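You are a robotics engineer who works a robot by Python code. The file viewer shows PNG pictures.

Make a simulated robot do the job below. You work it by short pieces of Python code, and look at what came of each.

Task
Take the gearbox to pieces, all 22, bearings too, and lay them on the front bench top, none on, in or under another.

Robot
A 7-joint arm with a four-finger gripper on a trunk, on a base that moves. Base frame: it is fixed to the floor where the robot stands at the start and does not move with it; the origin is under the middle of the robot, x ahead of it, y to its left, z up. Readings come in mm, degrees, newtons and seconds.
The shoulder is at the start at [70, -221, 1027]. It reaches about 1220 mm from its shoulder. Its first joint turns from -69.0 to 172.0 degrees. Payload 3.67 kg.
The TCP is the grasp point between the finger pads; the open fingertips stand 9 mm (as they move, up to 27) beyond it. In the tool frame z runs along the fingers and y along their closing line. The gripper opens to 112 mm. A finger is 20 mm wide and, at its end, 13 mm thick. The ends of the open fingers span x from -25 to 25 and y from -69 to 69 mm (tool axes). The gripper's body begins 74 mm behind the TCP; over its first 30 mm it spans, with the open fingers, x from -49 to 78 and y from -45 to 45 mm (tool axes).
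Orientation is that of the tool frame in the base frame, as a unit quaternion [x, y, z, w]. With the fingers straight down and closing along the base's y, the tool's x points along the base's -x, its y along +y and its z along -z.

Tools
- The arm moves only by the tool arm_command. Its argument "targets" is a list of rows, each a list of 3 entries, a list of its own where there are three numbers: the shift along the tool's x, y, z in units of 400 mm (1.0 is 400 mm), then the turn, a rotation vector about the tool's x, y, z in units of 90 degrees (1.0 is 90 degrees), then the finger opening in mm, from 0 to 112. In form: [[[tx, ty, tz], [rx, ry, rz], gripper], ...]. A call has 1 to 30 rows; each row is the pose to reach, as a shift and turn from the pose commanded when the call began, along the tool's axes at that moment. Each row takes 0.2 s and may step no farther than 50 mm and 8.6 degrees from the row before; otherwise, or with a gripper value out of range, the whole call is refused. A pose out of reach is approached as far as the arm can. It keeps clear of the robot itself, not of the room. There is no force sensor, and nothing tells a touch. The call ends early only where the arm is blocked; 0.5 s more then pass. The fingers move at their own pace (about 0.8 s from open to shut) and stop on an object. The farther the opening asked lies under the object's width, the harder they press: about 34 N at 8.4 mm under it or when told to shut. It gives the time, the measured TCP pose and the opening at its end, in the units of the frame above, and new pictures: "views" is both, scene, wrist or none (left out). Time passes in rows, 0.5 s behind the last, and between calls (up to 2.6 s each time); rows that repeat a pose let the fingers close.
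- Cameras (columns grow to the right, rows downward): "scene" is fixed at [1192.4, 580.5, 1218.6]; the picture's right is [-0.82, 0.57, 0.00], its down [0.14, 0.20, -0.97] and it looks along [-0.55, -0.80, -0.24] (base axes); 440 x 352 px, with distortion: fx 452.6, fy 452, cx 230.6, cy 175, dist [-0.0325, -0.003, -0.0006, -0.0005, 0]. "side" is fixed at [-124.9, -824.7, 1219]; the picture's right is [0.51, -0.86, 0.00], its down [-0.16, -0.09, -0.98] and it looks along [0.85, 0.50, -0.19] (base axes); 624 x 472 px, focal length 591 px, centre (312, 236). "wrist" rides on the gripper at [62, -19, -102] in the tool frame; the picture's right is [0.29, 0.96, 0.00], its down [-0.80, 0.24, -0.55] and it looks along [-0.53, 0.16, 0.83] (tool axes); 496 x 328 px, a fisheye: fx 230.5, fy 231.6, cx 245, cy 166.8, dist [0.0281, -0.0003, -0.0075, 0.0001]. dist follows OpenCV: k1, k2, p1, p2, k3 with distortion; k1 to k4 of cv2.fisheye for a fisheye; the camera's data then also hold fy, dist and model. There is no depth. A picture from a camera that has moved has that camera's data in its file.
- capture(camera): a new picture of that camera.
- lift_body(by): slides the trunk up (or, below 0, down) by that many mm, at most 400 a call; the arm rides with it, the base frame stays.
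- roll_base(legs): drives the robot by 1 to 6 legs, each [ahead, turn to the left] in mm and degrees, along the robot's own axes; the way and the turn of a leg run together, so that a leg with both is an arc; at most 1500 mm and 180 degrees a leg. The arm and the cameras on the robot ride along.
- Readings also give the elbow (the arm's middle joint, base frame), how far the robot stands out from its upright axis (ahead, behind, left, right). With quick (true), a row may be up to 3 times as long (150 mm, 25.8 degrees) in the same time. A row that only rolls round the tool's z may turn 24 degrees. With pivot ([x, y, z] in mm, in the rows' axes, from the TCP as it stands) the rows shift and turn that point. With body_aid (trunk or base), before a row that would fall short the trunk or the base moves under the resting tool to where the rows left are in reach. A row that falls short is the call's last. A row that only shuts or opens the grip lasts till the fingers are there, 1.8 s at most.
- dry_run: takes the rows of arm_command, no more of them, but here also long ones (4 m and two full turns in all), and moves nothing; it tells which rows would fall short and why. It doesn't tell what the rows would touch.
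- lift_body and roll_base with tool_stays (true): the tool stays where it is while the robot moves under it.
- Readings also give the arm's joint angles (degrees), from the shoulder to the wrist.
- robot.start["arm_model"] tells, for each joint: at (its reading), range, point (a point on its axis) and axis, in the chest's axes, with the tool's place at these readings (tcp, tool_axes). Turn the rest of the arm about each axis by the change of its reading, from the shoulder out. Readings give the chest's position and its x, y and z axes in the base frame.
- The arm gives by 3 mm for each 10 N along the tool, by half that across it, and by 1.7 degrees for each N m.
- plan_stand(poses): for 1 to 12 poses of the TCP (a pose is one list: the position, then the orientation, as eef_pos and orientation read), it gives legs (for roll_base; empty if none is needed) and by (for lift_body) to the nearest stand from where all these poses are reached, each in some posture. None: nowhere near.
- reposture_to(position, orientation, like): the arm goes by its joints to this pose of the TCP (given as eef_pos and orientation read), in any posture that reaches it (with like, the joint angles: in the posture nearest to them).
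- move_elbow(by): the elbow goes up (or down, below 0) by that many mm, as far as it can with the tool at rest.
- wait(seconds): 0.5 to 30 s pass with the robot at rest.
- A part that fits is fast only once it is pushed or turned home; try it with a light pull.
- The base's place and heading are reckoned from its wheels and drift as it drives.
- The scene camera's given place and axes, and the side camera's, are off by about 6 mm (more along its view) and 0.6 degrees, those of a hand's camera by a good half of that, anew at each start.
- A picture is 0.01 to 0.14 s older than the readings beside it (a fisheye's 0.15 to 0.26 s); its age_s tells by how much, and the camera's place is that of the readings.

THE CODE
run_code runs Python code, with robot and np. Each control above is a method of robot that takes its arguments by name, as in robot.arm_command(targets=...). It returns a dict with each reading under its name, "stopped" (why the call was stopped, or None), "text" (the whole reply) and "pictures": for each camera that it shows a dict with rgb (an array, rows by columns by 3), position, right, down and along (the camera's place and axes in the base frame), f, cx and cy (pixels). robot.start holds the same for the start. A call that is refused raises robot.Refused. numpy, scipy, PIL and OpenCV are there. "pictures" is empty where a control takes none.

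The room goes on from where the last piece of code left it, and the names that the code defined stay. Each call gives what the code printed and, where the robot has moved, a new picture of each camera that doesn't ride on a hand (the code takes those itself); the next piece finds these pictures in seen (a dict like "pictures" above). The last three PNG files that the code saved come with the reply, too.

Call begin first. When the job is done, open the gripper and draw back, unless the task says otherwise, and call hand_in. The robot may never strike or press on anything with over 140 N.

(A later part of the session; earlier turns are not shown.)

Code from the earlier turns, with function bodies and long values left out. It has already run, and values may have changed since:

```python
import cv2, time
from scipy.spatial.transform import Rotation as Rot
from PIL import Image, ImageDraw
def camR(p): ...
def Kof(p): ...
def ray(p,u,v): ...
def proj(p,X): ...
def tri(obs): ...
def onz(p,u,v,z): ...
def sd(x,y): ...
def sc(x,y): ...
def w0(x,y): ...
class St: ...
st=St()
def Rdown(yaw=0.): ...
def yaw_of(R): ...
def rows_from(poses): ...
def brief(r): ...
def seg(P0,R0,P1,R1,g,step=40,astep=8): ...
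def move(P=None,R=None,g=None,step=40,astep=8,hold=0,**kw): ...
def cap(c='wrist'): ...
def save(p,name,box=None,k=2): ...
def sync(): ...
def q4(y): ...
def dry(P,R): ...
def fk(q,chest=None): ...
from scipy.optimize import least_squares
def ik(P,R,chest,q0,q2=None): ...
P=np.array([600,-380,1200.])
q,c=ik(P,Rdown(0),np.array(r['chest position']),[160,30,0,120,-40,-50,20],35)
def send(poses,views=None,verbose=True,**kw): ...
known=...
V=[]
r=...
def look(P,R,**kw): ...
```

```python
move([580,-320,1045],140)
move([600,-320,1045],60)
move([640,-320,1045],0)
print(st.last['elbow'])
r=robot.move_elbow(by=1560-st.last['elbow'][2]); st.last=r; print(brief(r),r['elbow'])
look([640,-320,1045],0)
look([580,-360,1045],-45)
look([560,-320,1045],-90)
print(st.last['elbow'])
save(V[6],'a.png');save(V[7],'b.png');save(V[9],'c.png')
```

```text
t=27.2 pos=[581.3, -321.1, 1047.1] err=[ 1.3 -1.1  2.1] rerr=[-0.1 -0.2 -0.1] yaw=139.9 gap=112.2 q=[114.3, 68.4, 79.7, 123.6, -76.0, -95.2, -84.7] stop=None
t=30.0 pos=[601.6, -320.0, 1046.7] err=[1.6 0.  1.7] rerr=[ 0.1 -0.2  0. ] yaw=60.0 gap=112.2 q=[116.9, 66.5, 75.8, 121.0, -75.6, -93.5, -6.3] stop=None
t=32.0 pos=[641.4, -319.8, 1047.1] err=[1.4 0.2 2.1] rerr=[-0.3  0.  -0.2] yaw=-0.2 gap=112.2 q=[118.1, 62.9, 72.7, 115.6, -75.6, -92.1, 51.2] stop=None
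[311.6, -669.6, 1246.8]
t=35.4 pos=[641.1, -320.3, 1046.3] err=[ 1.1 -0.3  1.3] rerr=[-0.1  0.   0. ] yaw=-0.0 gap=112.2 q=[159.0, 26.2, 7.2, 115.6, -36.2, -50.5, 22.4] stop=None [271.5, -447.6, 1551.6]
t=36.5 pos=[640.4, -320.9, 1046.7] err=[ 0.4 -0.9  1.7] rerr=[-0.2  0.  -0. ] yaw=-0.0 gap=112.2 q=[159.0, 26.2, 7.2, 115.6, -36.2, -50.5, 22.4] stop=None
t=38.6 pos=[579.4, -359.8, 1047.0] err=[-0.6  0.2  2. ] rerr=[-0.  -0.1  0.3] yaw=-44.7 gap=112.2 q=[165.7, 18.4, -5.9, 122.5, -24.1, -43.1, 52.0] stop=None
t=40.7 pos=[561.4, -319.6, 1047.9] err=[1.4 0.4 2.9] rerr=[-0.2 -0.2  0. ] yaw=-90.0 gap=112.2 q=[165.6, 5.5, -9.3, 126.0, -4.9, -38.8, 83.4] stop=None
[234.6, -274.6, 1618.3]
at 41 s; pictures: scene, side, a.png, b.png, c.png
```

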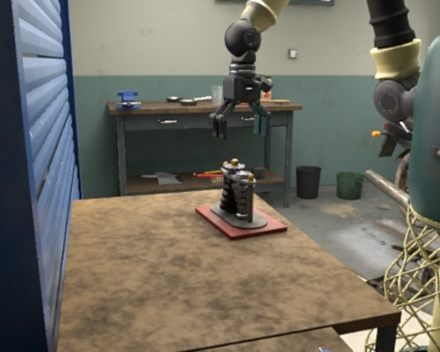

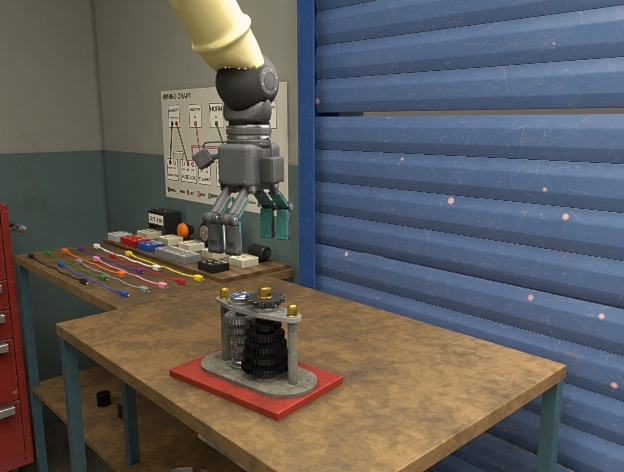

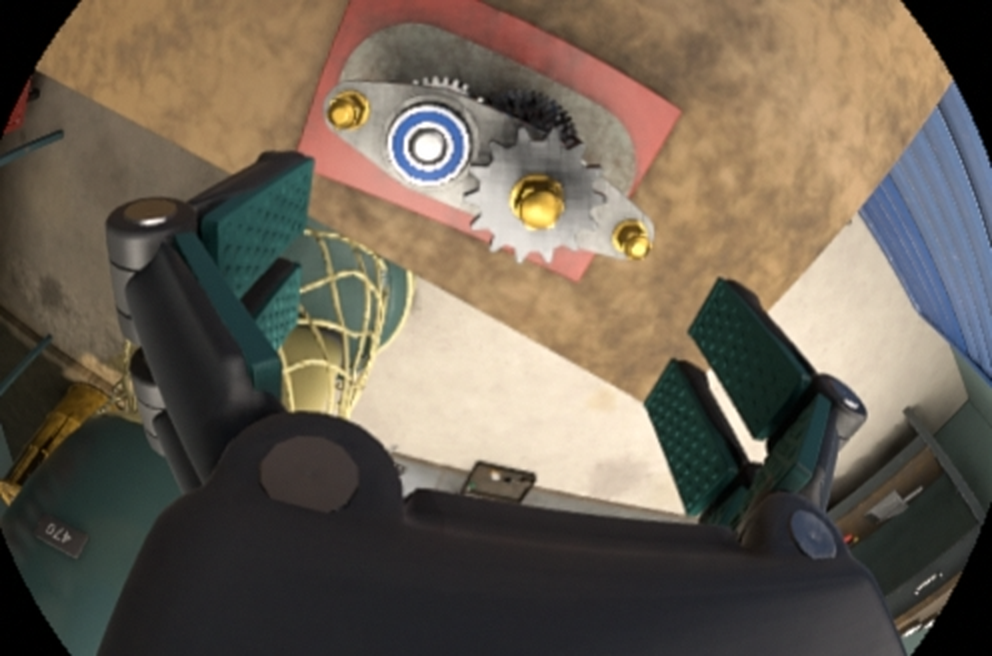

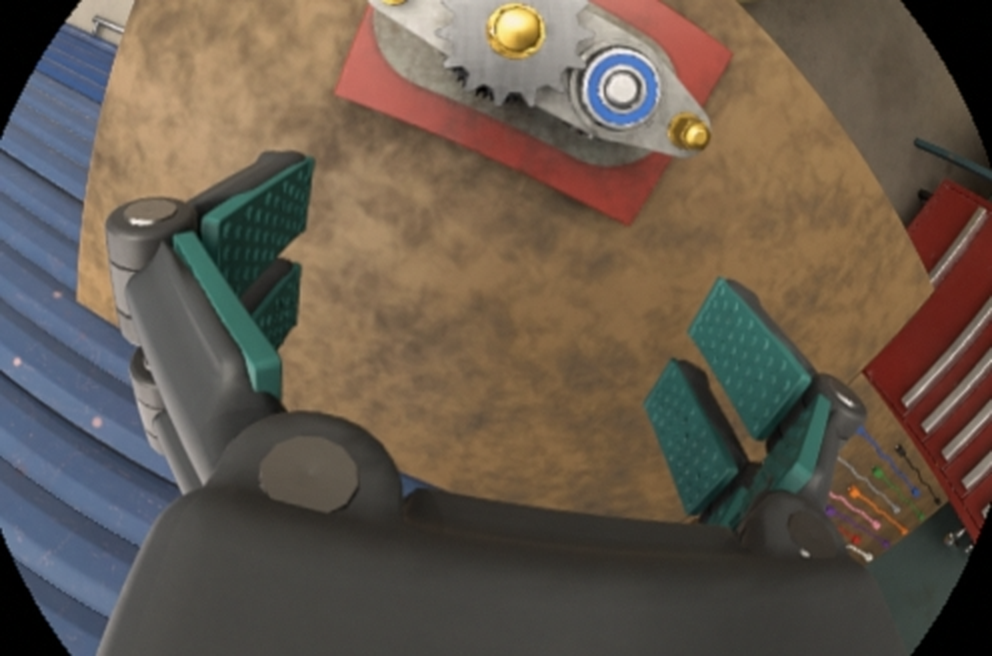

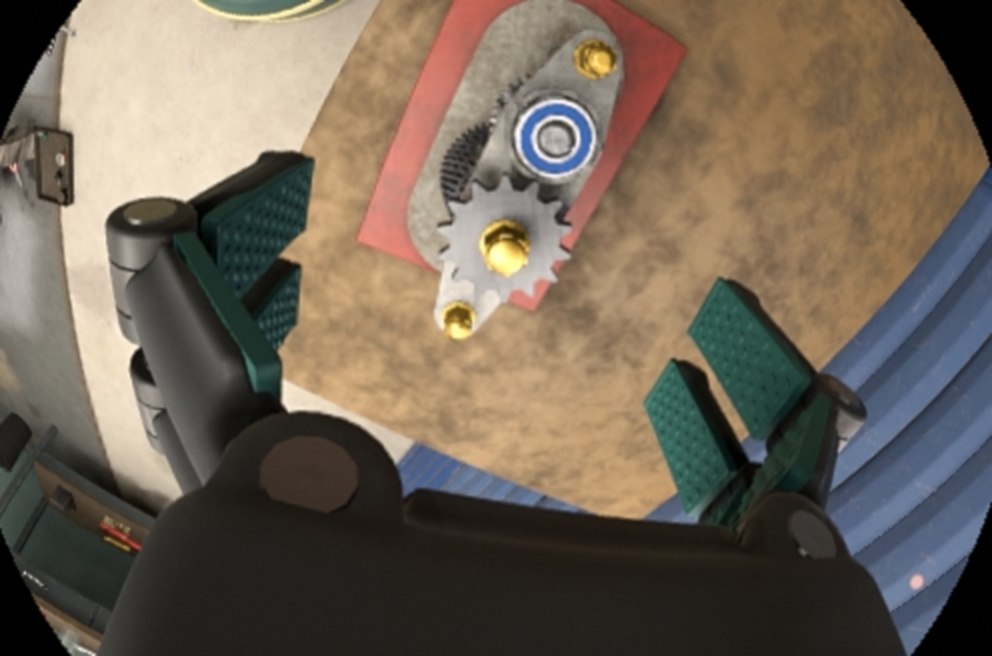

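```python
def toolcam(p):
    R=Rot.from_quat(p['quat']); return R.inv().apply(p['position']-p['tcp']), R.inv().as_matrix()@camR(p).T
for p in V[:10]: 
    a,b=toolcam(p); print(a,b[:,2]*100)
def ortho(p,z,x0,x1,y0,y1,res=1.0):
    # image: up=+x, right=-y
    xs=np.arange(x1,x0,-res); ys=np.arange(y1,y0,-res)
    X,Y=np.meshgrid(xs,ys,indexing='ij')
    uv=proj(p,np.stack([X,Y,np.full_like(X,z)],-1)).astype(np.float32)
    return cv2.remap(p['rgb'],uv[...,0],uv[...,1],cv2.INTER_CUBIC,borderValue=0),uv
# gripper mask (open)
gm=np.zeros((328,496),np.uint8)
cv2.fillPoly(gm,[np.array([[45,95],[140,68],[165,75],[158,170],[150,198],[200,205],[215,238],[340,250],[315,200],[330,165],[360,130],[420,180],[440,200],[440,280],[470,328],[40,328],[60,200]],np.int32)],1)
yy,xx=np.mgrid[:328,:496]; gm[np.hypot(xx-245,yy-167)>235]=1; gm[:3]=1
def benchmask(p):
    hsv=cv2.cvtColor(cv2.GaussianBlur(p['rgb'],(0,0),1),cv2.COLOR_RGB2HSV)
    m=((hsv[...,0]>=9)&(hsv[...,0]<=22)&(hsv[...,1]>70)&(hsv[...,1]<175)&(gm==0)).astype(np.uint8)
    return cv2.morphologyEx(m,cv2.MORPH_OPEN,np.ones((7,7)))
B=(380,900,-700,50); res=1.5
O=[]
for p in V:
    im,uv=ortho(p,823,*B,res); m=cv2.remap(benchmask(p),uv[...,0],uv[...,1],cv2.INTER_NEAREST,borderValue=0)
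    g=cv2.cvtColor(im,cv2.COLOR_RGB2GRAY).astype(np.float32); g=np.log(g+5)
    g=cv2.GaussianBlur(g,(0,0),1.0)-cv2.GaussianBlur(g,(0,0),5)
    O.append((g,m,uv,im))
Image.fromarray(np.vstack([np.hstack([O[i][3]*O[i][1][...,None] for i in (0,1,3)]),np.hstack([O[i][3]*O[i][1][...,None] for i in (6,7,9)])])).save('a.png')
M=[];h=16;sr=6
for i in range(len(V)):
  for j in range(i+1,len(V)):
    if (i,j)==(3,4): continue
    gi,mi,uvi,_=O[i];gj,mj,uvj,_=O[j]
    for a in range(30,gi.shape[0]-30,20):
      for b in range(30,gi.shape[1]-30,20):
        if mi[a-h-4:a+h+5,b-h-4:b+h+5].min()==0 or mj[a-h-6:a+h+7,b-h-6:b+h+7].min()==0: continue
        c=cv2.matchTemplate(gj[a-h-sr:a+h+sr+1,b-h-sr:b+h+sr+1],gi[a-h:a+h+1,b-h:b+h+1],cv2.TM_CCOEFF_NORMED)
        k=np.unravel_index(c.argmax(),c.shape)
        if c.max()<0.8 or min(k)==0 or max(k)==2*sr: continue
        da=0.5*(c[k[0]-1,k[1]]-c[k[0]+1,k[1]])/(c[k[0]-1,k[1]]-2*c[k]+c[k[0]+1,k[1]]); db=0.5*(c[k[0],k[1]-1]-c[k[0],k[1]+1])/(c[k[0],k[1]-1]-2*c[k]+c[k[0],k[1]+1])
        Xj=np.array([B[1]-res*(a+k[0]-sr+da),B[3]-res*(b+k[1]-sr+db),823])
        M.append((i,j,uvi[a,b].astype(float),proj(V[j],Xj)))
print(len(M)); import collections; print(collections.Counter((m[0],m[1]) for m in M))
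```

```text
[  61.02  -19.13 -102.64] [-53.19  15.9   83.17]
[  61.91  -18.52 -102.46] [-52.88  15.81  83.39]
[  61.07  -17.62 -102.48] [-53.05  15.74  83.28]
[  60.75  -19.05 -102.74] [-53.1   15.89  83.23]
[  60.82  -19.04 -102.74] [-53.1   15.89  83.23]
[  61.54  -19.26 -101.98] [-53.29  15.97  83.1 ]
[  62.9   -18.6  -102.16] [-52.88  15.87  83.38]
[  61.5   -17.31 -103.13] [-53.19  16.1   83.14]
[  60.79  -16.89 -101.73] [-53.02  16.05  83.24]
[  61.17  -18.97 -100.44] [-52.91  15.8   83.37]
359
Counter({(0, 7): 48, (1, 7): 34, (7, 9): 30, (0, 9): 26, (1, 9): 26, (0, 8): 25, (0, 1): 24, (7, 8): 19, (8, 9): 18, (1, 8): 15, (2, 7): 14, (2, 8): 12, (4, 7): 11, (0, 2): 10, (3, 7): 10, (6, 9): 7, (0, 3): 6, (0, 4): 5, (2, 6): 4, (2, 3): 3, (2, 4): 3, (4, 8): 2, (5, 9): 2, (0, 5): 1, (1, 2): 1, (3, 6): 1, (4, 6): 1, (5, 6): 1})
at 41 s; pictures: a.png
```

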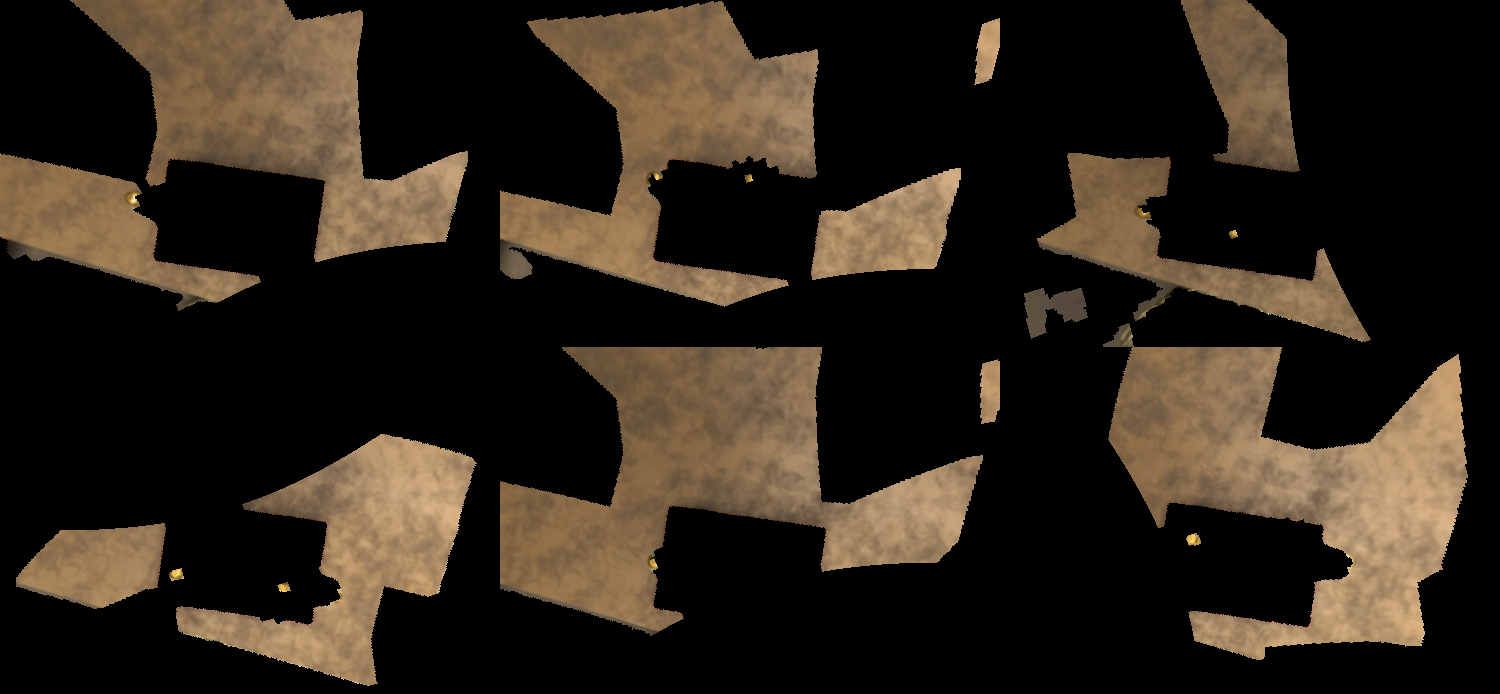

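```python
def rays(p,uv):
    uv=np.asarray(uv,float).reshape(-1,2)
    xd=(uv[:,0]-p['cx'])/p['f']; yd=(uv[:,1]-p['cy'])/p['fy']; td=np.hypot(xd,yd); k=p['dist']; t=td.copy()
    for _ in range(6):
        t=t-(t*(1+k[0]*t**2+k[1]*t**4+k[2]*t**6+k[3]*t**8)-td)/(1+3*k[0]*t**2+5*k[1]*t**4+7*k[2]*t**6+9*k[3]*t**8)
    d=np.stack([np.sin(t)*xd/np.maximum(td,1e-9),np.sin(t)*yd/np.maximum(td,1e-9),np.cos(t)],1)
    return d@camR(p)
def onzs(p,uv,z):
    d=rays(p,uv); return p['position']+d*((z-p['position'][2])/d[:,2])[:,None]
def bluering(p,z=957,near=(568,-290),rad=30):
    im,uv=ortho(p,z,near[0]-rad,near[0]+rad,near[1]-rad,near[1]+rad,0.25)
    f=im.astype(float); b=f[...,2]-f[...,0]; m=b>45
    ii,jj=np.nonzero(m); w=b[m]
    def g(x): return (np.hypot(ii-x[0],jj-x[1])-x[2])*np.sqrt(w)
    o=least_squares(g,[ii.mean(),jj.mean(),45]).x
    X=np.array([near[0]+rad-o[0]*.25,near[1]+rad-o[1]*.25,z]); return proj(p,X),o[2]*.25,X
BR=[bluering(p) for p in V]
for b in BR: print(b)
tc=np.mean([toolcam(p)[0] for p in V],0); Rc=Rot.from_matrix([toolcam(p)[1] for p in V]).mean()
def corr(p,x,mode,d=None):
    q=dict(p)
    if mode==0: Rw=Rot.from_matrix(camR(p).T); pos=np.array(p['position'])
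    else:
        R=Rot.from_quat(p['quat']); Rw=R*Rc; pos=p['tcp']+R.apply(tc)
    pos=pos+Rw.apply(x[:3]); Rw=Rw*Rot.from_rotvec(np.radians(x[3:6]))
    if d is not None: pos=pos+d[:3]; Rw=Rot.from_rotvec(np.radians(d[3:]))*Rw
    m=Rw.as_matrix(); q['position']=pos;q['right'],q['down'],q['along']=m.T
    return q
groups=collections.defaultdict(list)
for i,j,a,b in M: groups[i,j].append(np.r_[a,b])
groups={k:np.array(v) for k,v in groups.items()}
def resid(x,mode,free):
    Q=[corr(p,x,mode,x[10+6*i:16+6*i] if free else None) for i,p in enumerate(V)]
    e=[]
    for (i,j),a in groups.items(): e.append((proj(Q[j],onzs(Q[i],a[:,:2],x[6]))-a[:,2:]).ravel()/0.3)
    for q,b in zip(Q,BR): e.append((proj(q,x[7:10])-b[0])/0.2)
    e.append(x[:3]/4);e.append(x[3:6]/0.5)
    if free: e.append((x[10:].reshape(-1,6)/[.7,.7,.7,.12,.12,.12]).ravel())
    return np.concatenate(e)
for mode in (0,1):
  for free in (0,1):
    x0=np.r_[np.zeros(6),823,568,-290,957,np.zeros(6*len(V)*free)]
    o=least_squares(resid,x0,args=(mode,free),loss='soft_l1')
    print(mode,free,round(o.cost,1),o.x[:10])
    if free: print(o.x[10:].reshape(-1,6))
    globals()[f'sol{mode}{free}']=o.x
```

```text
(array([345.82, 104.81]), np.float64(12.555643229538418), array([ 572.15, -286.48,  957.  ]))
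(array([278.64, 128.87]), np.float64(12.497922893535279), array([ 570.04, -283.39,  957.  ]))
(array([216.  ,  83.53]), np.float64(12.639213756861553), array([ 573.66, -287.97,  957.  ]))
(array([220.03, 127.65]), np.float64(12.540689885812919), array([ 576.85, -290.82,  957.  ]))
(array([220.29, 128.14]), np.float64(12.575949417801148), array([ 576.42, -290.87,  957.  ]))
(array([256.39, 125.41]), np.float64(12.471210183375646), array([ 580.24, -290.3 ,  957.  ]))
(array([213.57,  72.79]), np.float64(12.617322210045463), array([ 582.69, -288.12,  957.  ]))
(array([310.98,  44.29]), np.float64(12.613857616351265), array([ 572.95, -284.32,  957.  ]))
(array([323.42,  60.97]), np.float64(12.501981505058763), array([ 575.07, -281.92,  957.  ]))
(array([277.62,  69.12]), np.float64(12.500833726014033), array([ 577.21, -281.28,  957.  ]))
0 0 960.9 [  -5.05  112.03 -165.4    -0.37    0.55    0.23 1015.86  577.02 -284.77 1150.98]
0 1 41.0 [  -4.04    2.12    1.34   -0.38    0.34    0.33  821.55  577.43 -285.6   955.24]
[[ 0.18  0.88 -0.89 -0.01  0.02 -0.09]
 [ 1.32 -1.64  0.45 -0.01 -0.09 -0.04]
 [-0.17  0.25 -0.4  -0.1   0.09  0.17]
 [-0.69 -1.13  0.73  0.21 -0.03  0.1 ]
 [-0.2  -0.18  0.73 -0.07  0.06  0.02]
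 [ 0.2   0.16  0.23  0.01 -0.05  0.01]
 [-0.55  0.76 -0.13  0.05  0.01 -0.12]
 [ 0.22 -0.29 -1.53  0.03  0.03 -0.01]
 [-0.61 -0.17 -0.18 -0.01 -0.04 -0.04]
 [ 0.83  0.46  0.24 -0.05 -0.07  0.03]]
1 0 671.1 [  -2.57  186.44 -276.27   -0.37   -0.1     0.74 1152.04  577.12 -285.18 1286.96]
1 1 40.7 [  -3.5     2.12    1.34   -0.35    0.09    0.7   823.16  577.17 -286.26  956.19]
[[-0.1  -0.07 -0.31 -0.07 -0.05 -0.04]
 [ 0.61 -2.02  0.75 -0.11  0.02 -0.  ]
 [-0.27  0.57 -0.1  -0.15  0.07  0.12]
 [-0.48 -0.66  1.27  0.26 -0.01  0.1 ]
 [-0.03  0.19  1.3  -0.02  0.08  0.01]
 [-0.08  0.18  0.16  0.03 -0.    0.  ]
 [ 0.33  0.62 -0.09  0.03 -0.07 -0.11]
 [-0.23 -0.03 -0.46  0.13 -0.02  0.02]
 [ 0.27  0.12 -0.51  0.06 -0.11 -0.08]
 [ 0.06 -0.15 -1.45 -0.    0.01 -0.02]]
at 41 s; pictures: none, as the robot has not moved
```

```python
st.yaw=-90.; st.tilt=0.
def Ryt(yaw,tilt=0): return Rot.from_euler('z',yaw,degrees=True)*Rot.from_euler('y',-tilt,degrees=True)*Rot.from_quat([0,1,0,0])
def path(P=None,yaw=None,tilt=None,g=None,step=40,astep=8,frm=None):
    P0,y0,t0,g0=frm if frm else (st.pos,st.yaw,st.tilt,st.g)
    P=P0 if P is None else np.asarray(P,float); yaw=y0 if yaw is None else yaw; tilt=t0 if tilt is None else tilt; g=g0 if g is None else g
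    n=int(max(1,np.ceil(np.linalg.norm(P-P0)/step),np.ceil(np.hypot(yaw-y0,tilt-t0)/astep)))
    return [(P0+(P-P0)*k/n,Ryt(y0+(yaw-y0)*k/n,t0+(tilt-t0)*k/n),g) for k in range(1,n+1)],(P,yaw,tilt,g)
def go(P=None,yaw=None,tilt=None,g=None,step=40,astep=8,hold=0,**kw):
    ps,e=path(P,yaw,tilt,g,step,astep); ps+=[ps[-1]]*hold
    try: r=send(ps,**kw)
    except RuntimeError:
        y=yaw_of(st.R); st.yaw=y+360*round((st.yaw-y)/360); raise
    st.yaw,st.tilt=e[1],e[2]; return r
def elbow(z):
    r=robot.move_elbow(by=float(z-st.last['elbow'][2])); st.last=r; print('elbow',r['elbow'],r['joint angles'])
def look(P,yaw,tilt=0,**kw):
    go(P,yaw,tilt,hold=3,**kw); p=cap(); V.append(p); return p
go([700,-330,1060],0)
print(st.last['elbow'])
look([740,-330,1060],90)
look([740,-340,1040],172)
print(dry([700,-340,930],Ryt(172,30)))
print(st.last['elbow'])
save(V[-1],'a.png')
```

```text
t=43.6 pos=[698.9, -331.5, 1059.6] err=[-1.1 -1.5 -0.4] rerr=[-0.2  0.2  0. ] yaw=0.0 gap=112.2 q=[154.3, 25.8, 9.4, 106.4, -34.2, -55.0, 18.9] stop=None
[305.7, -440.7, 1534.5]
t=46.7 pos=[741.4, -330.0, 1062.0] err=[1.4 0.  2. ] rerr=[0.  0.2 0. ] yaw=90.0 gap=112.2 q=[144.2, 39.5, 28.6, 100.3, -52.2, -68.2, -58.9] stop=None
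t=49.7 pos=[740.1, -340.6, 1042.1] err=[ 0.1 -0.6  2.1] rerr=[ 0.   0.1 -0.1] yaw=171.9 gap=112.2 q=[136.4, 47.5, 40.6, 100.8, -62.5, -74.8, -135.7] stop=None
every row is in reach
[346.3, -591.0, 1374.1]
at 50 s; pictures: scene, side, a.png
```

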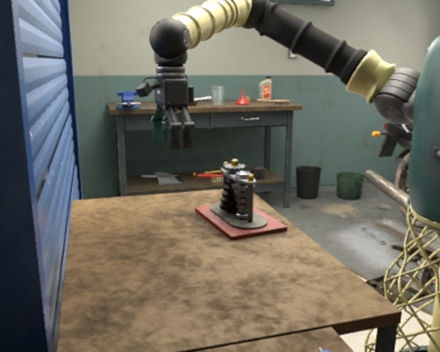

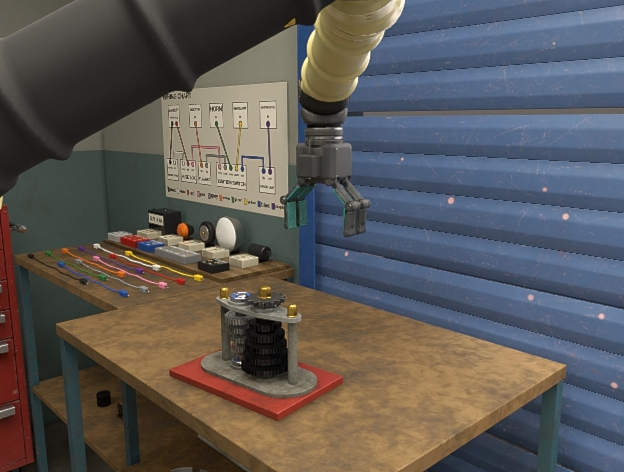

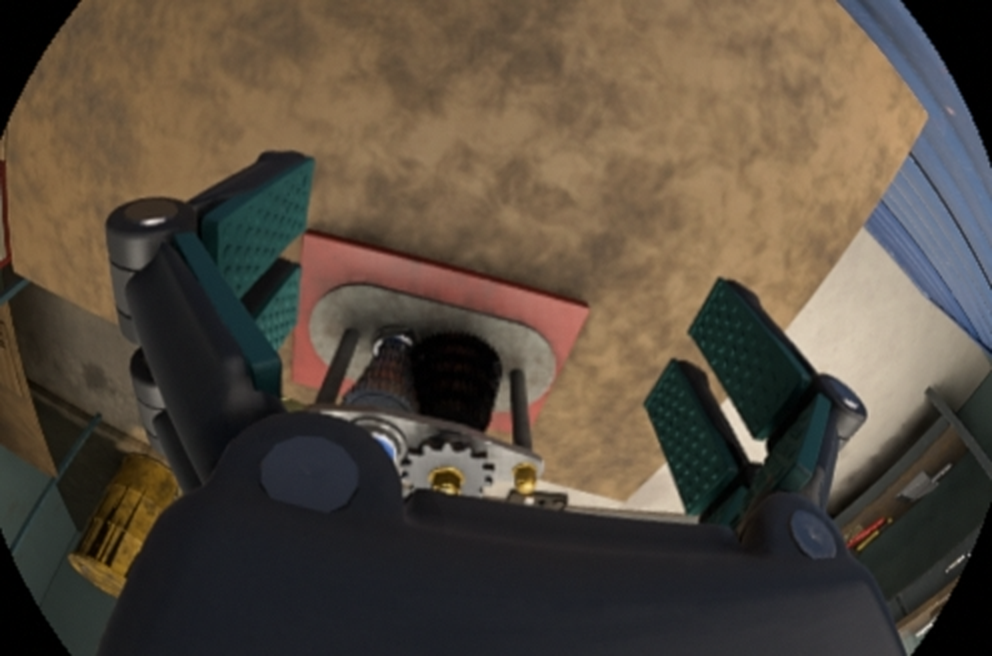

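```python
print(dry([675,-340,920],Ryt(172,48)))
look([690,-345,960],172,25)
look([670,-340,925],172,45)
print(st.last['elbow'])
def virt(p,target,size=120,npx=900,up=(0,0,1)):
    # pinhole view from p's position, centred on target
    o=np.array(p['position']);t=np.array(target,float);a=(t-o)/np.linalg.norm(t-o);r_=np.cross(a,up);r_/=np.linalg.norm(r_);d=np.cross(a,r_)
    u=(np.arange(npx)-npx/2+.5)/npx*size
    X=t+u[None,:,None]*r_+u[:,None,None]*d
    uv=proj(p,X).astype(np.float32)
    im=cv2.remap(p['rgb'],uv[...,0],uv[...,1],cv2.INTER_LANCZOS4)
    f=np.linalg.norm(t-o)*npx/size
    return dict(rgb=im,position=o,right=r_,down=d,along=a,f=f,cx=npx/2-.5,cy=npx/2-.5)
def gam(im,g=0.6): return (255*(im/255.)**g).astype(np.uint8)
save(V[-1],'a.png'); save(gam(virt(V[-1],[570,-320,910],200,1000)['rgb']),'b.png',k=1); save(gam(virt(V[-2],[570,-320,910],200,1000)['rgb']),'c.png',k=1)
```

```text
every row is in reach
t=51.3 pos=[692.1, -344.2, 961.2] err=[2.1 0.8 1.2] rerr=[-0.1  0.1  0.2] yaw=172.2 gap=112.2 q=[127.3, 45.1, 38.7, 95.4, -48.6, -86.7, -142.4] stop=None
t=52.6 pos=[671.7, -339.3, 926.0] err=[1.7 0.7 1. ] rerr=[ 0.  -0.1  0. ] yaw=172.0 gap=112.2 q=[118.7, 41.6, 38.9, 88.0, -38.5, -99.0, -146.3] stop=None
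[438.4, -550.6, 1294.5]
at 53 s; pictures: scene, side, a.png, b.png, c.png
```

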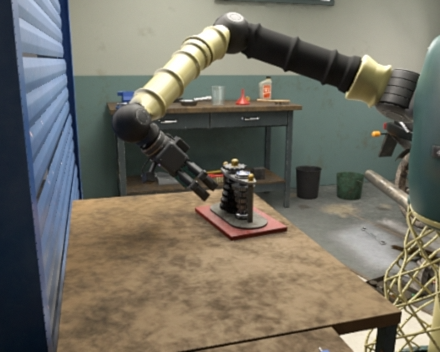

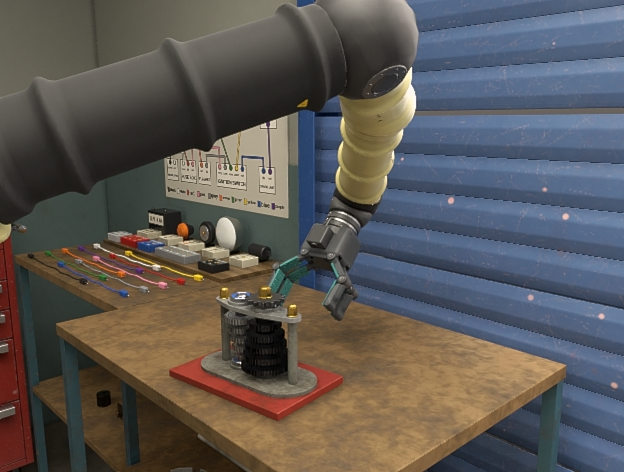

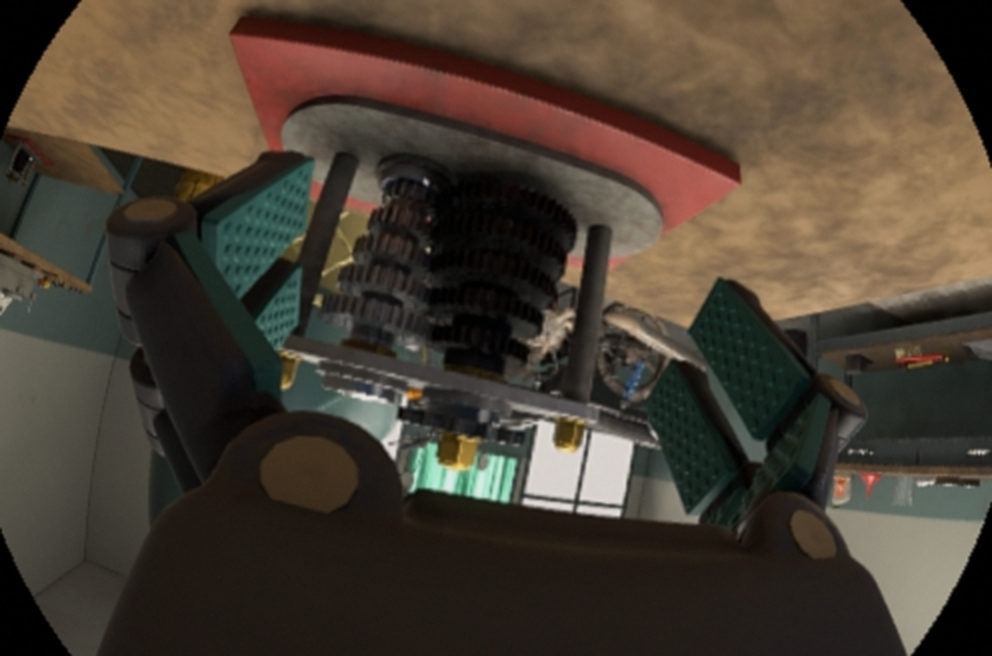

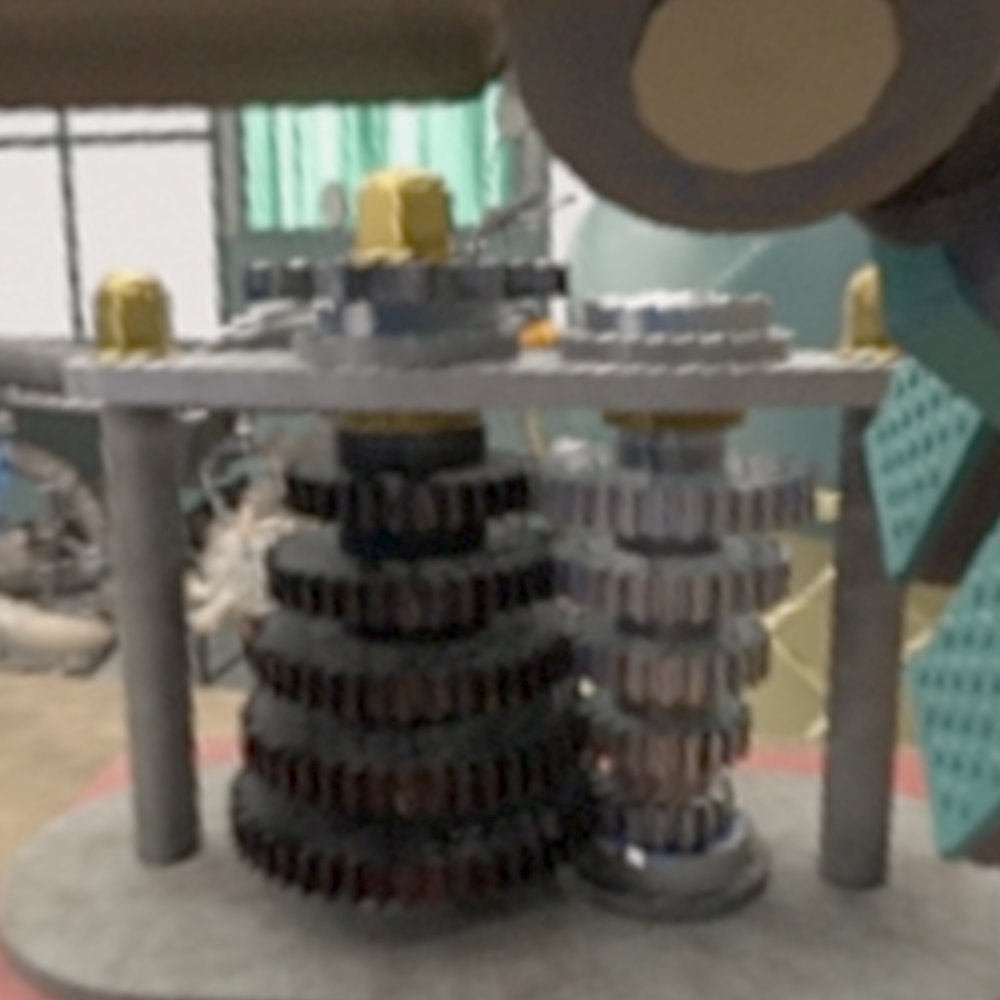

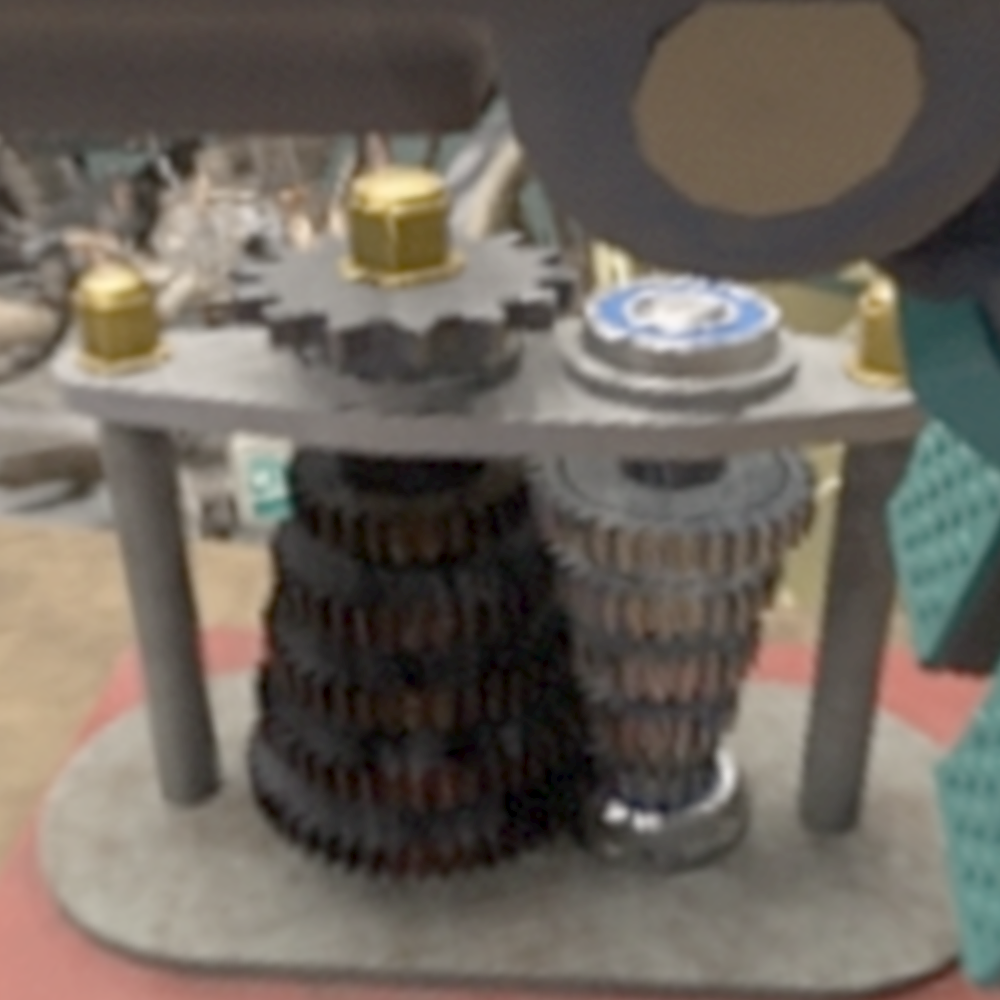

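```python
look([670,-300,935],172,48)
save(gam(virt(V[-1],[570,-320,910],200,1000)['rgb']),'b.png',k=1)
look([740,-340,1000],172,0)
look([760,-330,1000],90,0)
look([760,-330,960],0,0)
G={}
for g in (112,90,70,50,30,15,0):
    go(g=g,hold=2,verbose=False); G[g]=cap(); print(g,st.last['finger_gap'],st.last['clock'])
save(np.vstack([np.hstack([G[a]['rgb'][40:280,60:440] for a in (90,70)]),np.hstack([G[a]['rgb'][40:280,60:440] for a in (50,30)]),np.hstack([G[a]['rgb'][40:280,60:440] for a in (15,0)])]),'a.png',k=2)
```

```text
t=53.8 pos=[672.3, -298.6, 937.4] err=[2.3 1.4 2.4] rerr=[-0.2  0.1  0. ] yaw=172.0 gap=112.2 q=[117.9, 38.4, 40.0, 87.6, -34.5, -100.3, -144.2] stop=None
t=55.7 pos=[745.3, -340.8, 1002.1] err=[ 5.3 -0.8  2.1] rerr=[-0.1 -0.1 -0. ] yaw=172.0 gap=112.2 q=[134.0, 47.2, 39.0, 101.4, -64.1, -70.9, -135.2] stop=None
t=58.7 pos=[763.1, -330.5, 1002.2] err=[ 3.1 -0.5  2.2] rerr=[ 0.1 -0.2  0.2] yaw=90.2 gap=112.2 q=[138.9, 38.0, 27.5, 99.0, -53.6, -62.6, -59.1] stop=None
t=61.7 pos=[761.0, -330.8, 961.5] err=[ 1.  -0.8  1.5] rerr=[0.2 0.  0. ] yaw=-0.0 gap=112.2 q=[141.7, 24.4, 10.7, 99.8, -35.1, -48.5, 18.2] stop=None
112 112.2 62.4
90 90.1 63.4
70 70.2 64.4
50 50.0 65.4
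30 29.9 66.4
15 14.8 67.4
0 0.3 68.4
at 68 s; pictures: scene, side, b.png, a.png
```

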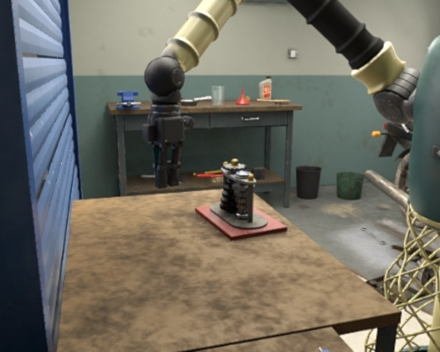

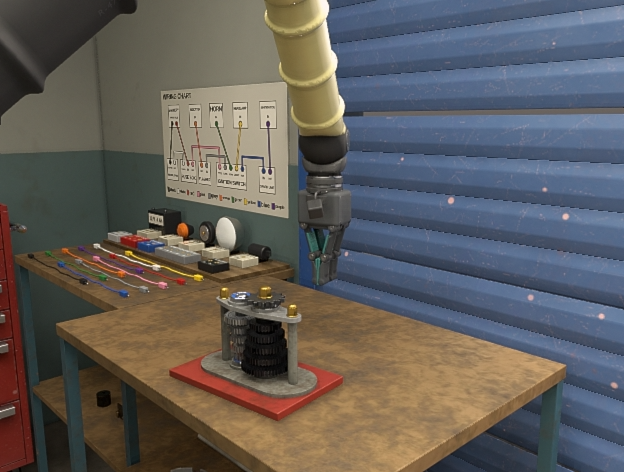

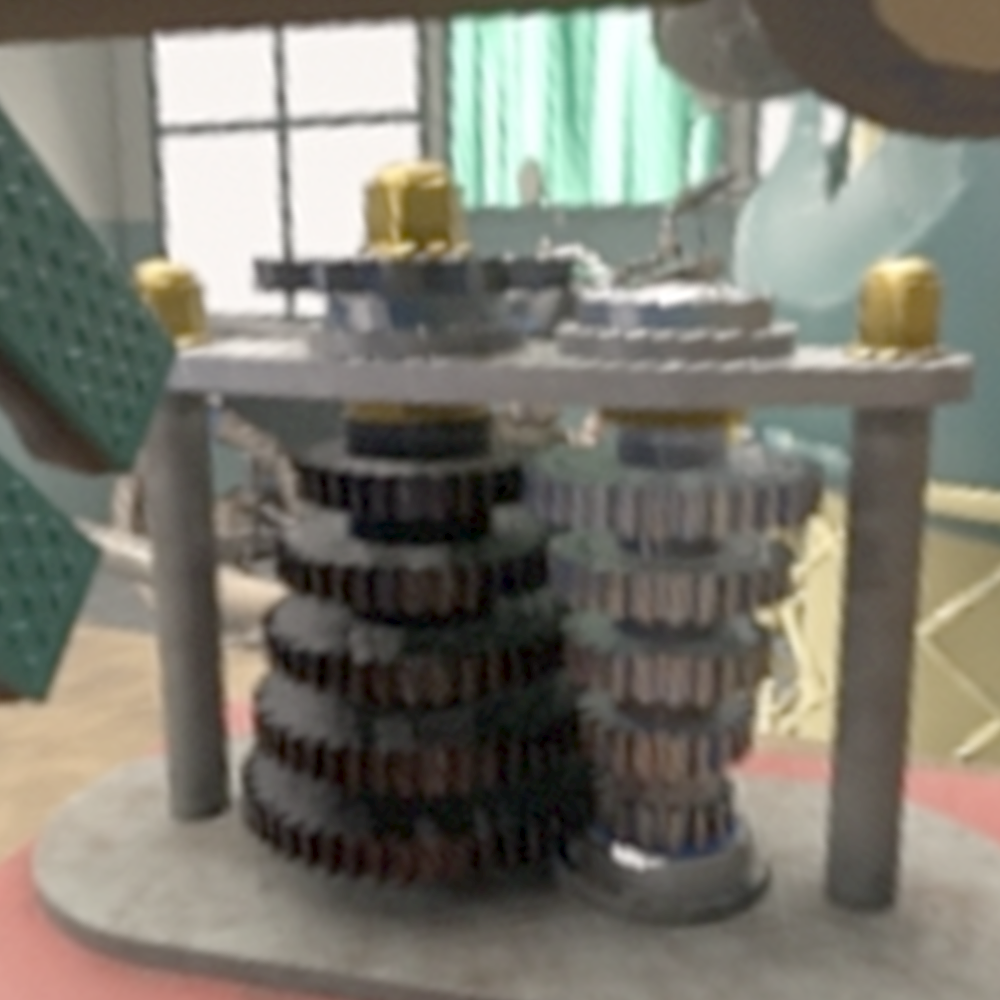

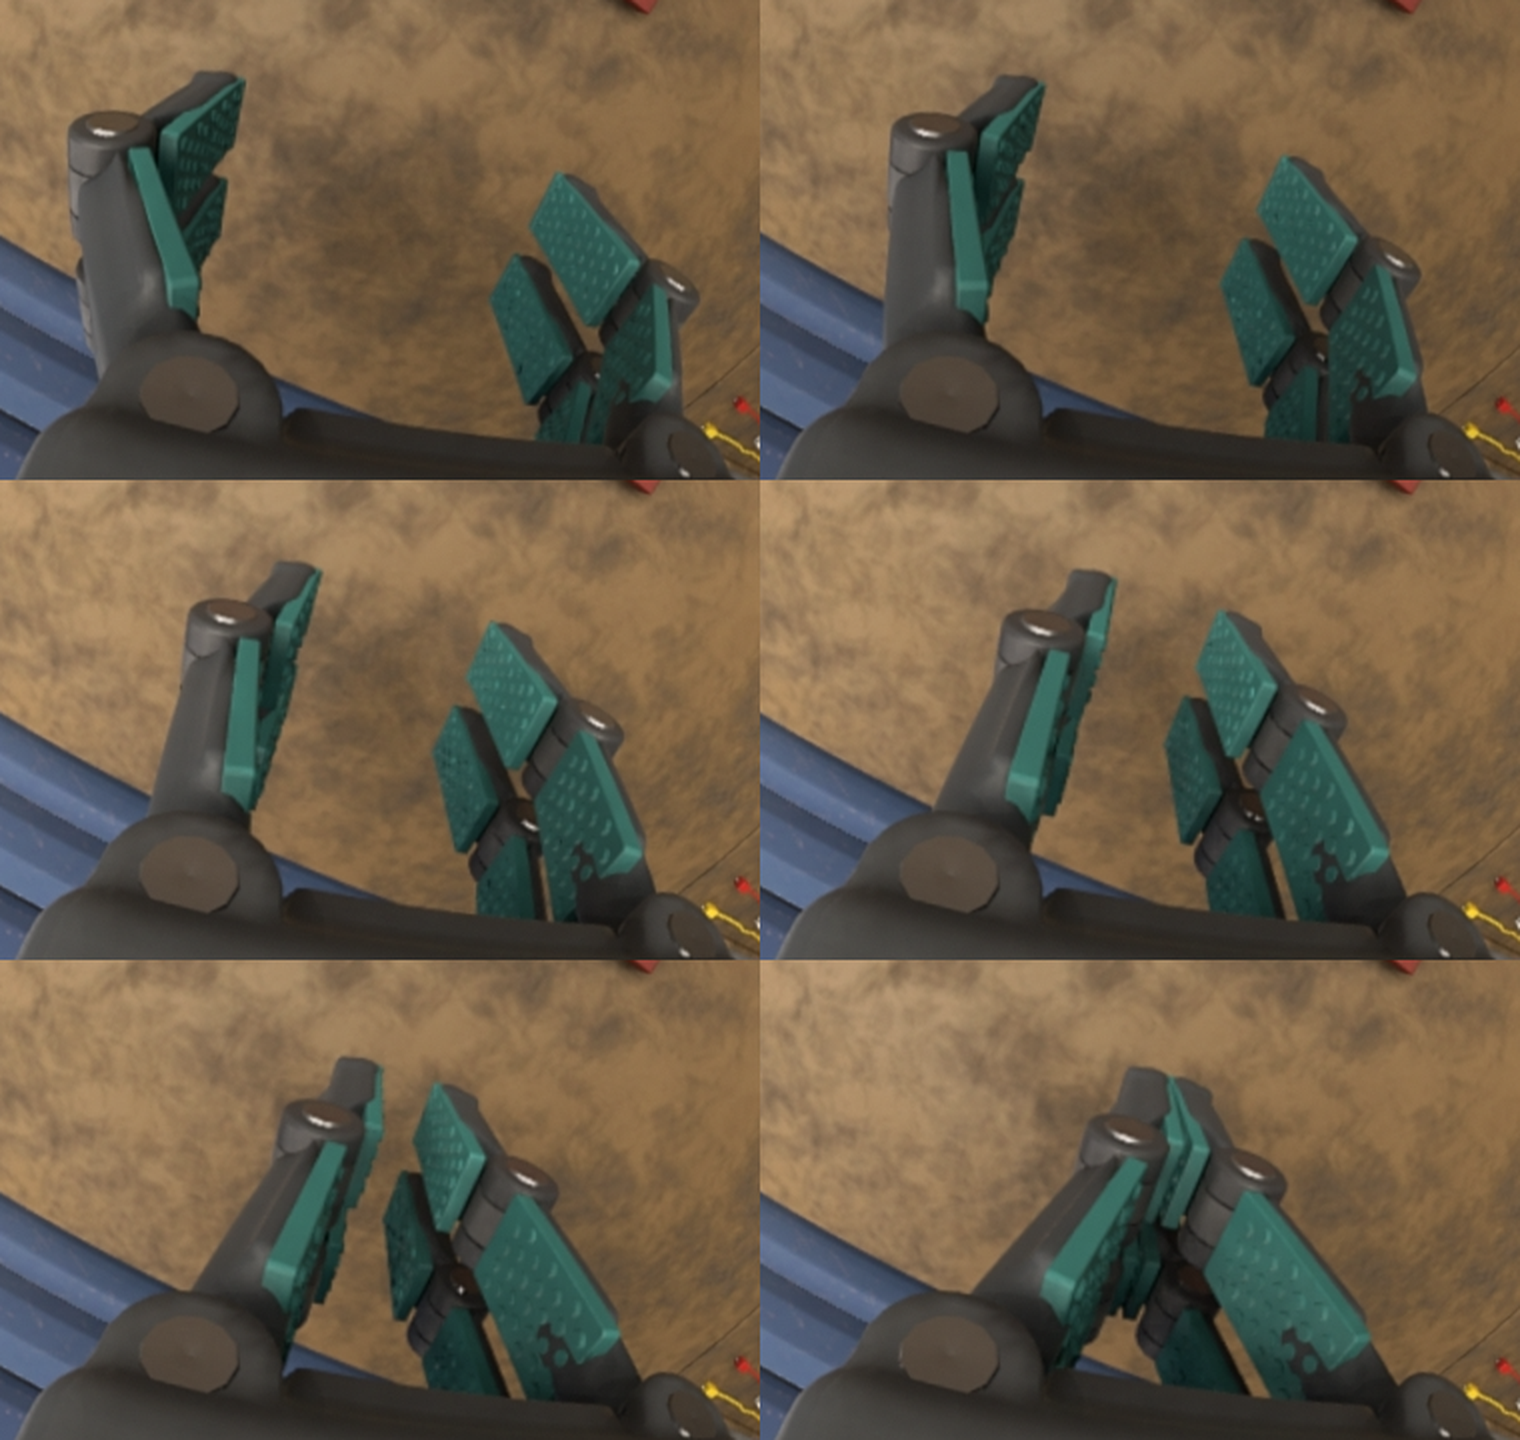

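```python
def matchviews(Vs,pairs,B=(380,960,-720,50),res=1.5,z=822.5,sr=6,thr=0.8):
    O={}
    for i in set(sum(map(list,pairs),[])):
        p=Vs[i]
        im,uv=ortho(p,z,*B,res); m=cv2.remap(benchmask(p),uv[...,0],uv[...,1],cv2.INTER_NEAREST,borderValue=0)
        xs=np.arange(B[1],B[0],-res)[:,None]; ys=np.arange(B[3],B[2],-res)[None,:]
        m=m*(np.hypot(xs-p['position'][0],ys-p['position'][1])<1.8*(p['position'][2]-z))
        g=cv2.cvtColor(im,cv2.COLOR_RGB2GRAY).astype(np.float32); g=np.log(g+5)
        O[i]=(cv2.GaussianBlur(g,(0,0),1.0)-cv2.GaussianBlur(g,(0,0),5),m,uv)
    out={};h=16
    for i,j in pairs:
        gi,mi,uvi=O[i];gj,mj,uvj=O[j];L=[]
        for a in range(30,gi.shape[0]-30,18):
          for b in range(30,gi.shape[1]-30,18):
            if not(mi[a,b] and mj[a,b]): continue
            if mi[a-h-4:a+h+5,b-h-4:b+h+5].min()==0 or mj[a-h-6:a+h+7,b-h-6:b+h+7].min()==0: continue
            c=cv2.matchTemplate(gj[a-h-sr:a+h+sr+1,b-h-sr:b+h+sr+1],gi[a-h:a+h+1,b-h:b+h+1],cv2.TM_CCOEFF_NORMED)
            k=np.unravel_index(c.argmax(),c.shape)
            if c.max()<thr or min(k)==0 or max(k)==2*sr: continue
            da=0.5*(c[k[0]-1,k[1]]-c[k[0]+1,k[1]])/(c[k[0]-1,k[1]]-2*c[k]+c[k[0]+1,k[1]]); db=0.5*(c[k[0],k[1]-1]-c[k[0],k[1]+1])/(c[k[0],k[1]-1]-2*c[k]+c[k[0],k[1]+1])
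            L.append(np.r_[uvi[a,b],proj(Vs[j],[B[1]-res*(a+k[0]-sr+da),B[3]-res*(b+k[1]-sr+db),z])])
        if L: out[i,j]=np.array(L)
    return out
tc=np.mean([toolcam(p)[0] for p in V],0); Rc=Rot.from_matrix([toolcam(p)[1] for p in V]).mean(); print(tc)
def toolpose(p):
    # mean of the two noisy sources
    R1=Rot.from_quat(p['quat']);P1=p['tcp']
    R2=Rot.from_matrix(camR(p).T)*Rc.inv();P2=p['position']-R2.apply(tc)
    return (P1+P2)/2, Rot.concatenate([R1,R2]).mean()
def camfrom(p,P,R,x):
    q=dict(p); Rw=R*Rc*Rot.from_rotvec(np.radians(x[3:6])); q['position']=P+R.apply(tc+x[:3])
    q['right'],q['down'],q['along']=Rw.as_matrix().T; q['P']=P;q['R']=R; return q
TP=[toolpose(p) for p in V]
x6=np.r_[Rc.apply(sol01[:3]),sol01[3:6]]
V1=[camfrom(p,*tp,x6) for p,tp in zip(V,TP)]
groups=matchviews(V1,[(i,j) for i in range(len(V)) for j in range(i+1,len(V)) if (i,j)!=(3,4)])
print(sum(len(v) for v in groups.values()),[sum(len(v) for k,v in groups.items() if i in k) for i in range(len(V))])
F=[]
def fo(g,sy,x,u,v,full=False): F.append((g,sy,x,(u+.5)/2-.5+(0 if full else 60),(v+.5)/2-.5+(0 if full else 40)))
for g,l,r_ in [(112,[(314,158),(301,264)],[(722,279),(687,333),(674,360),(643,404)]),(90,[(244,80),(227,179)],[(560,174),(529,227),(516,256),(490,299)]),(70,[(285,84),(263,180)],[(524,157),(497,211),(484,240),(460,285)]),(50,[(321,91)],[(493,142),(467,197),(454,226),(432,271)]),(30,[(356,98)],[(461,131),(437,186),(424,217),(404,264)]),(15,[(383,108)],[(434,124),(413,180),(400,212),(383,258)])]:
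    for k,(u,v) in enumerate(l): fo(g,-1,(0,2)[k],u,v,g==112)
    for k,(u,v) in enumerate(r_): fo(g,1,k,u,v,g==112)
gs=[112,90,70,50,30,15];n=len(V)
def resid(x,wf):
    d=x[19:].reshape(-1,6)
    Q=[camfrom(V[i],TP[i][0]+d[i,:3],Rot.from_rotvec(np.radians(d[i,3:]))*TP[i][1],x) for i in range(n)]
    e=[]
    for (i,j),a in groups.items(): e.append((proj(Q[j],onzs(Q[i],a[:,:2],x[6]))-a[:,2:]).ravel()/0.4)
    for q,b in zip(Q,BR): e.append((proj(q,x[7:10])-b[0])/0.2)
    e.append(x[:3]/3);e.append(x[3:6]/0.5); e.append((d/[.55,.55,.55,.1,.1,.1]).ravel())
    T=camfrom(V[0],np.zeros(3),Rot.identity(),x)
    xs=[x[16],x[17],-x[17],-x[16]]
    X=np.array([[xs[k],sy*(g/2+x[18]),x[10+gs.index(g)]] for g,sy,k,u,v in F])
    e.append((proj(T,X)-np.array([f[3:] for f in F])).ravel()*wf)
    return np.concatenate(e)
for wf in (0.02,1.0):
    x0=np.r_[x6,822.5,577,-286,955,9,16,21,24,26,27,25,5,0,np.zeros(6*n)]
    o=least_squares(resid,x0,args=(wf,),loss='soft_l1',max_nfev=12); print(wf,o.cost,o.x[:19]); print(np.std(o.fun[-2*len(F):])/wf)
sol=o.x; print(sol[19:].reshape(-1,6).std(0))
```

```text
[  61.6   -18.47 -102.15]
1971 [413, 251, 153, 79, 67, 38, 66, 429, 310, 343, 431, 330, 65, 1, 0, 265, 361, 340]
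0.02 279.46734471704406 [  -3.56   -3.13   -0.29   -0.41    0.24    0.37  822.09  577.18 -285.94  955.06    9.     16.     21.     24.     26.     27.     25.      5.      0.  ]
1.2684511652042836
1.0 296.8522202869924 [  -3.48   -3.18   -0.22   -0.4     0.22    0.39  821.94  577.26 -285.93  955.07    8.93   15.97   20.97   23.98   25.98   26.97   24.91    5.05    0.3 ]
1.06660084249829
[0.14 0.12 0.14 0.11 0.18 0.08]
at 68 s; pictures: none, as the robot has not moved
```

```python
def gn(f,x0,it=5,eps=1e-3,rob=2.0):
    x=np.array(x0,float)
    for _ in range(it):
        r0=f(x); J=np.stack([(f(x+eps*np.eye(len(x))[k])-r0)/eps for k in range(len(x))],1)
        w=1/np.sqrt(np.maximum(1,np.abs(r0)/rob))
        A=J*w[:,None]; x=x-np.linalg.lstsq(A,r0*w,rcond=None)[0]
    return x,f(x),np.sqrt(np.diag(np.linalg.pinv(A.T@A)))
for wf in (0.05,1.0):
    x,r_,sg=gn(lambda x:resid(x,wf),x0,4); print(wf,(r_**2).sum(),x[:19],'\n',sg[:19],np.std(r_[-2*len(F):])/wf)
sol=x; print(sol[19:].reshape(-1,6))
```

```text
0.05 307.03848283135403 [  -3.33   -3.16    3.02   -0.38    0.22    0.44  817.69  577.35 -285.81  951.75    9.74   18.78   23.81   27.09   28.11   27.94   24.82    5.27    0.79] 
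 [ 0.22  0.21  0.95  0.03  0.06  0.08  0.9   0.19  0.2   0.95  8.4   9.6  10.5  12.25 12.84 13.08  3.    3.55  2.59] 0.8358106105378222
1.0 340.0604436211788 [  -3.64   -3.66    2.52   -0.37    0.3     0.34  818.21  577.39 -285.87  952.27    9.02   18.07   23.11   26.47   27.47   27.27   24.67    5.31    0.62] 
 [0.2  0.16 0.94 0.03 0.05 0.07 0.89 0.19 0.19 0.94 1.05 1.09 1.12 1.18 1.2  1.21 0.17 0.18 0.16] 0.6039158777118381
[[ 0.36  0.4  -0.19 -0.06  0.   -0.04]
 [ 0.77 -1.5   0.83 -0.08 -0.04 -0.03]
 [-1.17  0.56 -0.02 -0.15  0.1   0.15]
 [-1.05 -0.7   1.23  0.18 -0.03  0.09]
 [-0.72 -0.48  1.1  -0.07  0.05  0.  ]
 [ 0.13 -0.23  0.28 -0.   -0.09 -0.01]
 [ 0.3   0.22 -0.27 -0.    0.   -0.03]
 [ 0.2   0.67 -0.68  0.06  0.01  0.01]
 [ 0.34  0.15 -0.13  0.03 -0.11 -0.04]
 [ 1.13  0.22 -0.59 -0.04 -0.07  0.02]
 [-0.63 -0.26 -0.15  0.01  0.05  0.01]
 [ 0.66  0.41 -0.43 -0.06 -0.09  0.04]
 [ 0.26  0.43  0.07 -0.01 -0.01 -0.03]
 [-0.16 -0.03  0.16 -0.01  0.01 -0.01]
 [ 0.    0.   -0.   -0.   -0.    0.  ]
 [ 0.24  0.21 -0.62  0.02  0.02 -0.03]
 [-0.62 -0.44 -0.56 -0.06  0.1  -0.08]
 [-0.07 -0.03  0.08 -0.06 -0.08 -0.14]]
at 68 s; pictures: none, as the robot has not moved
```

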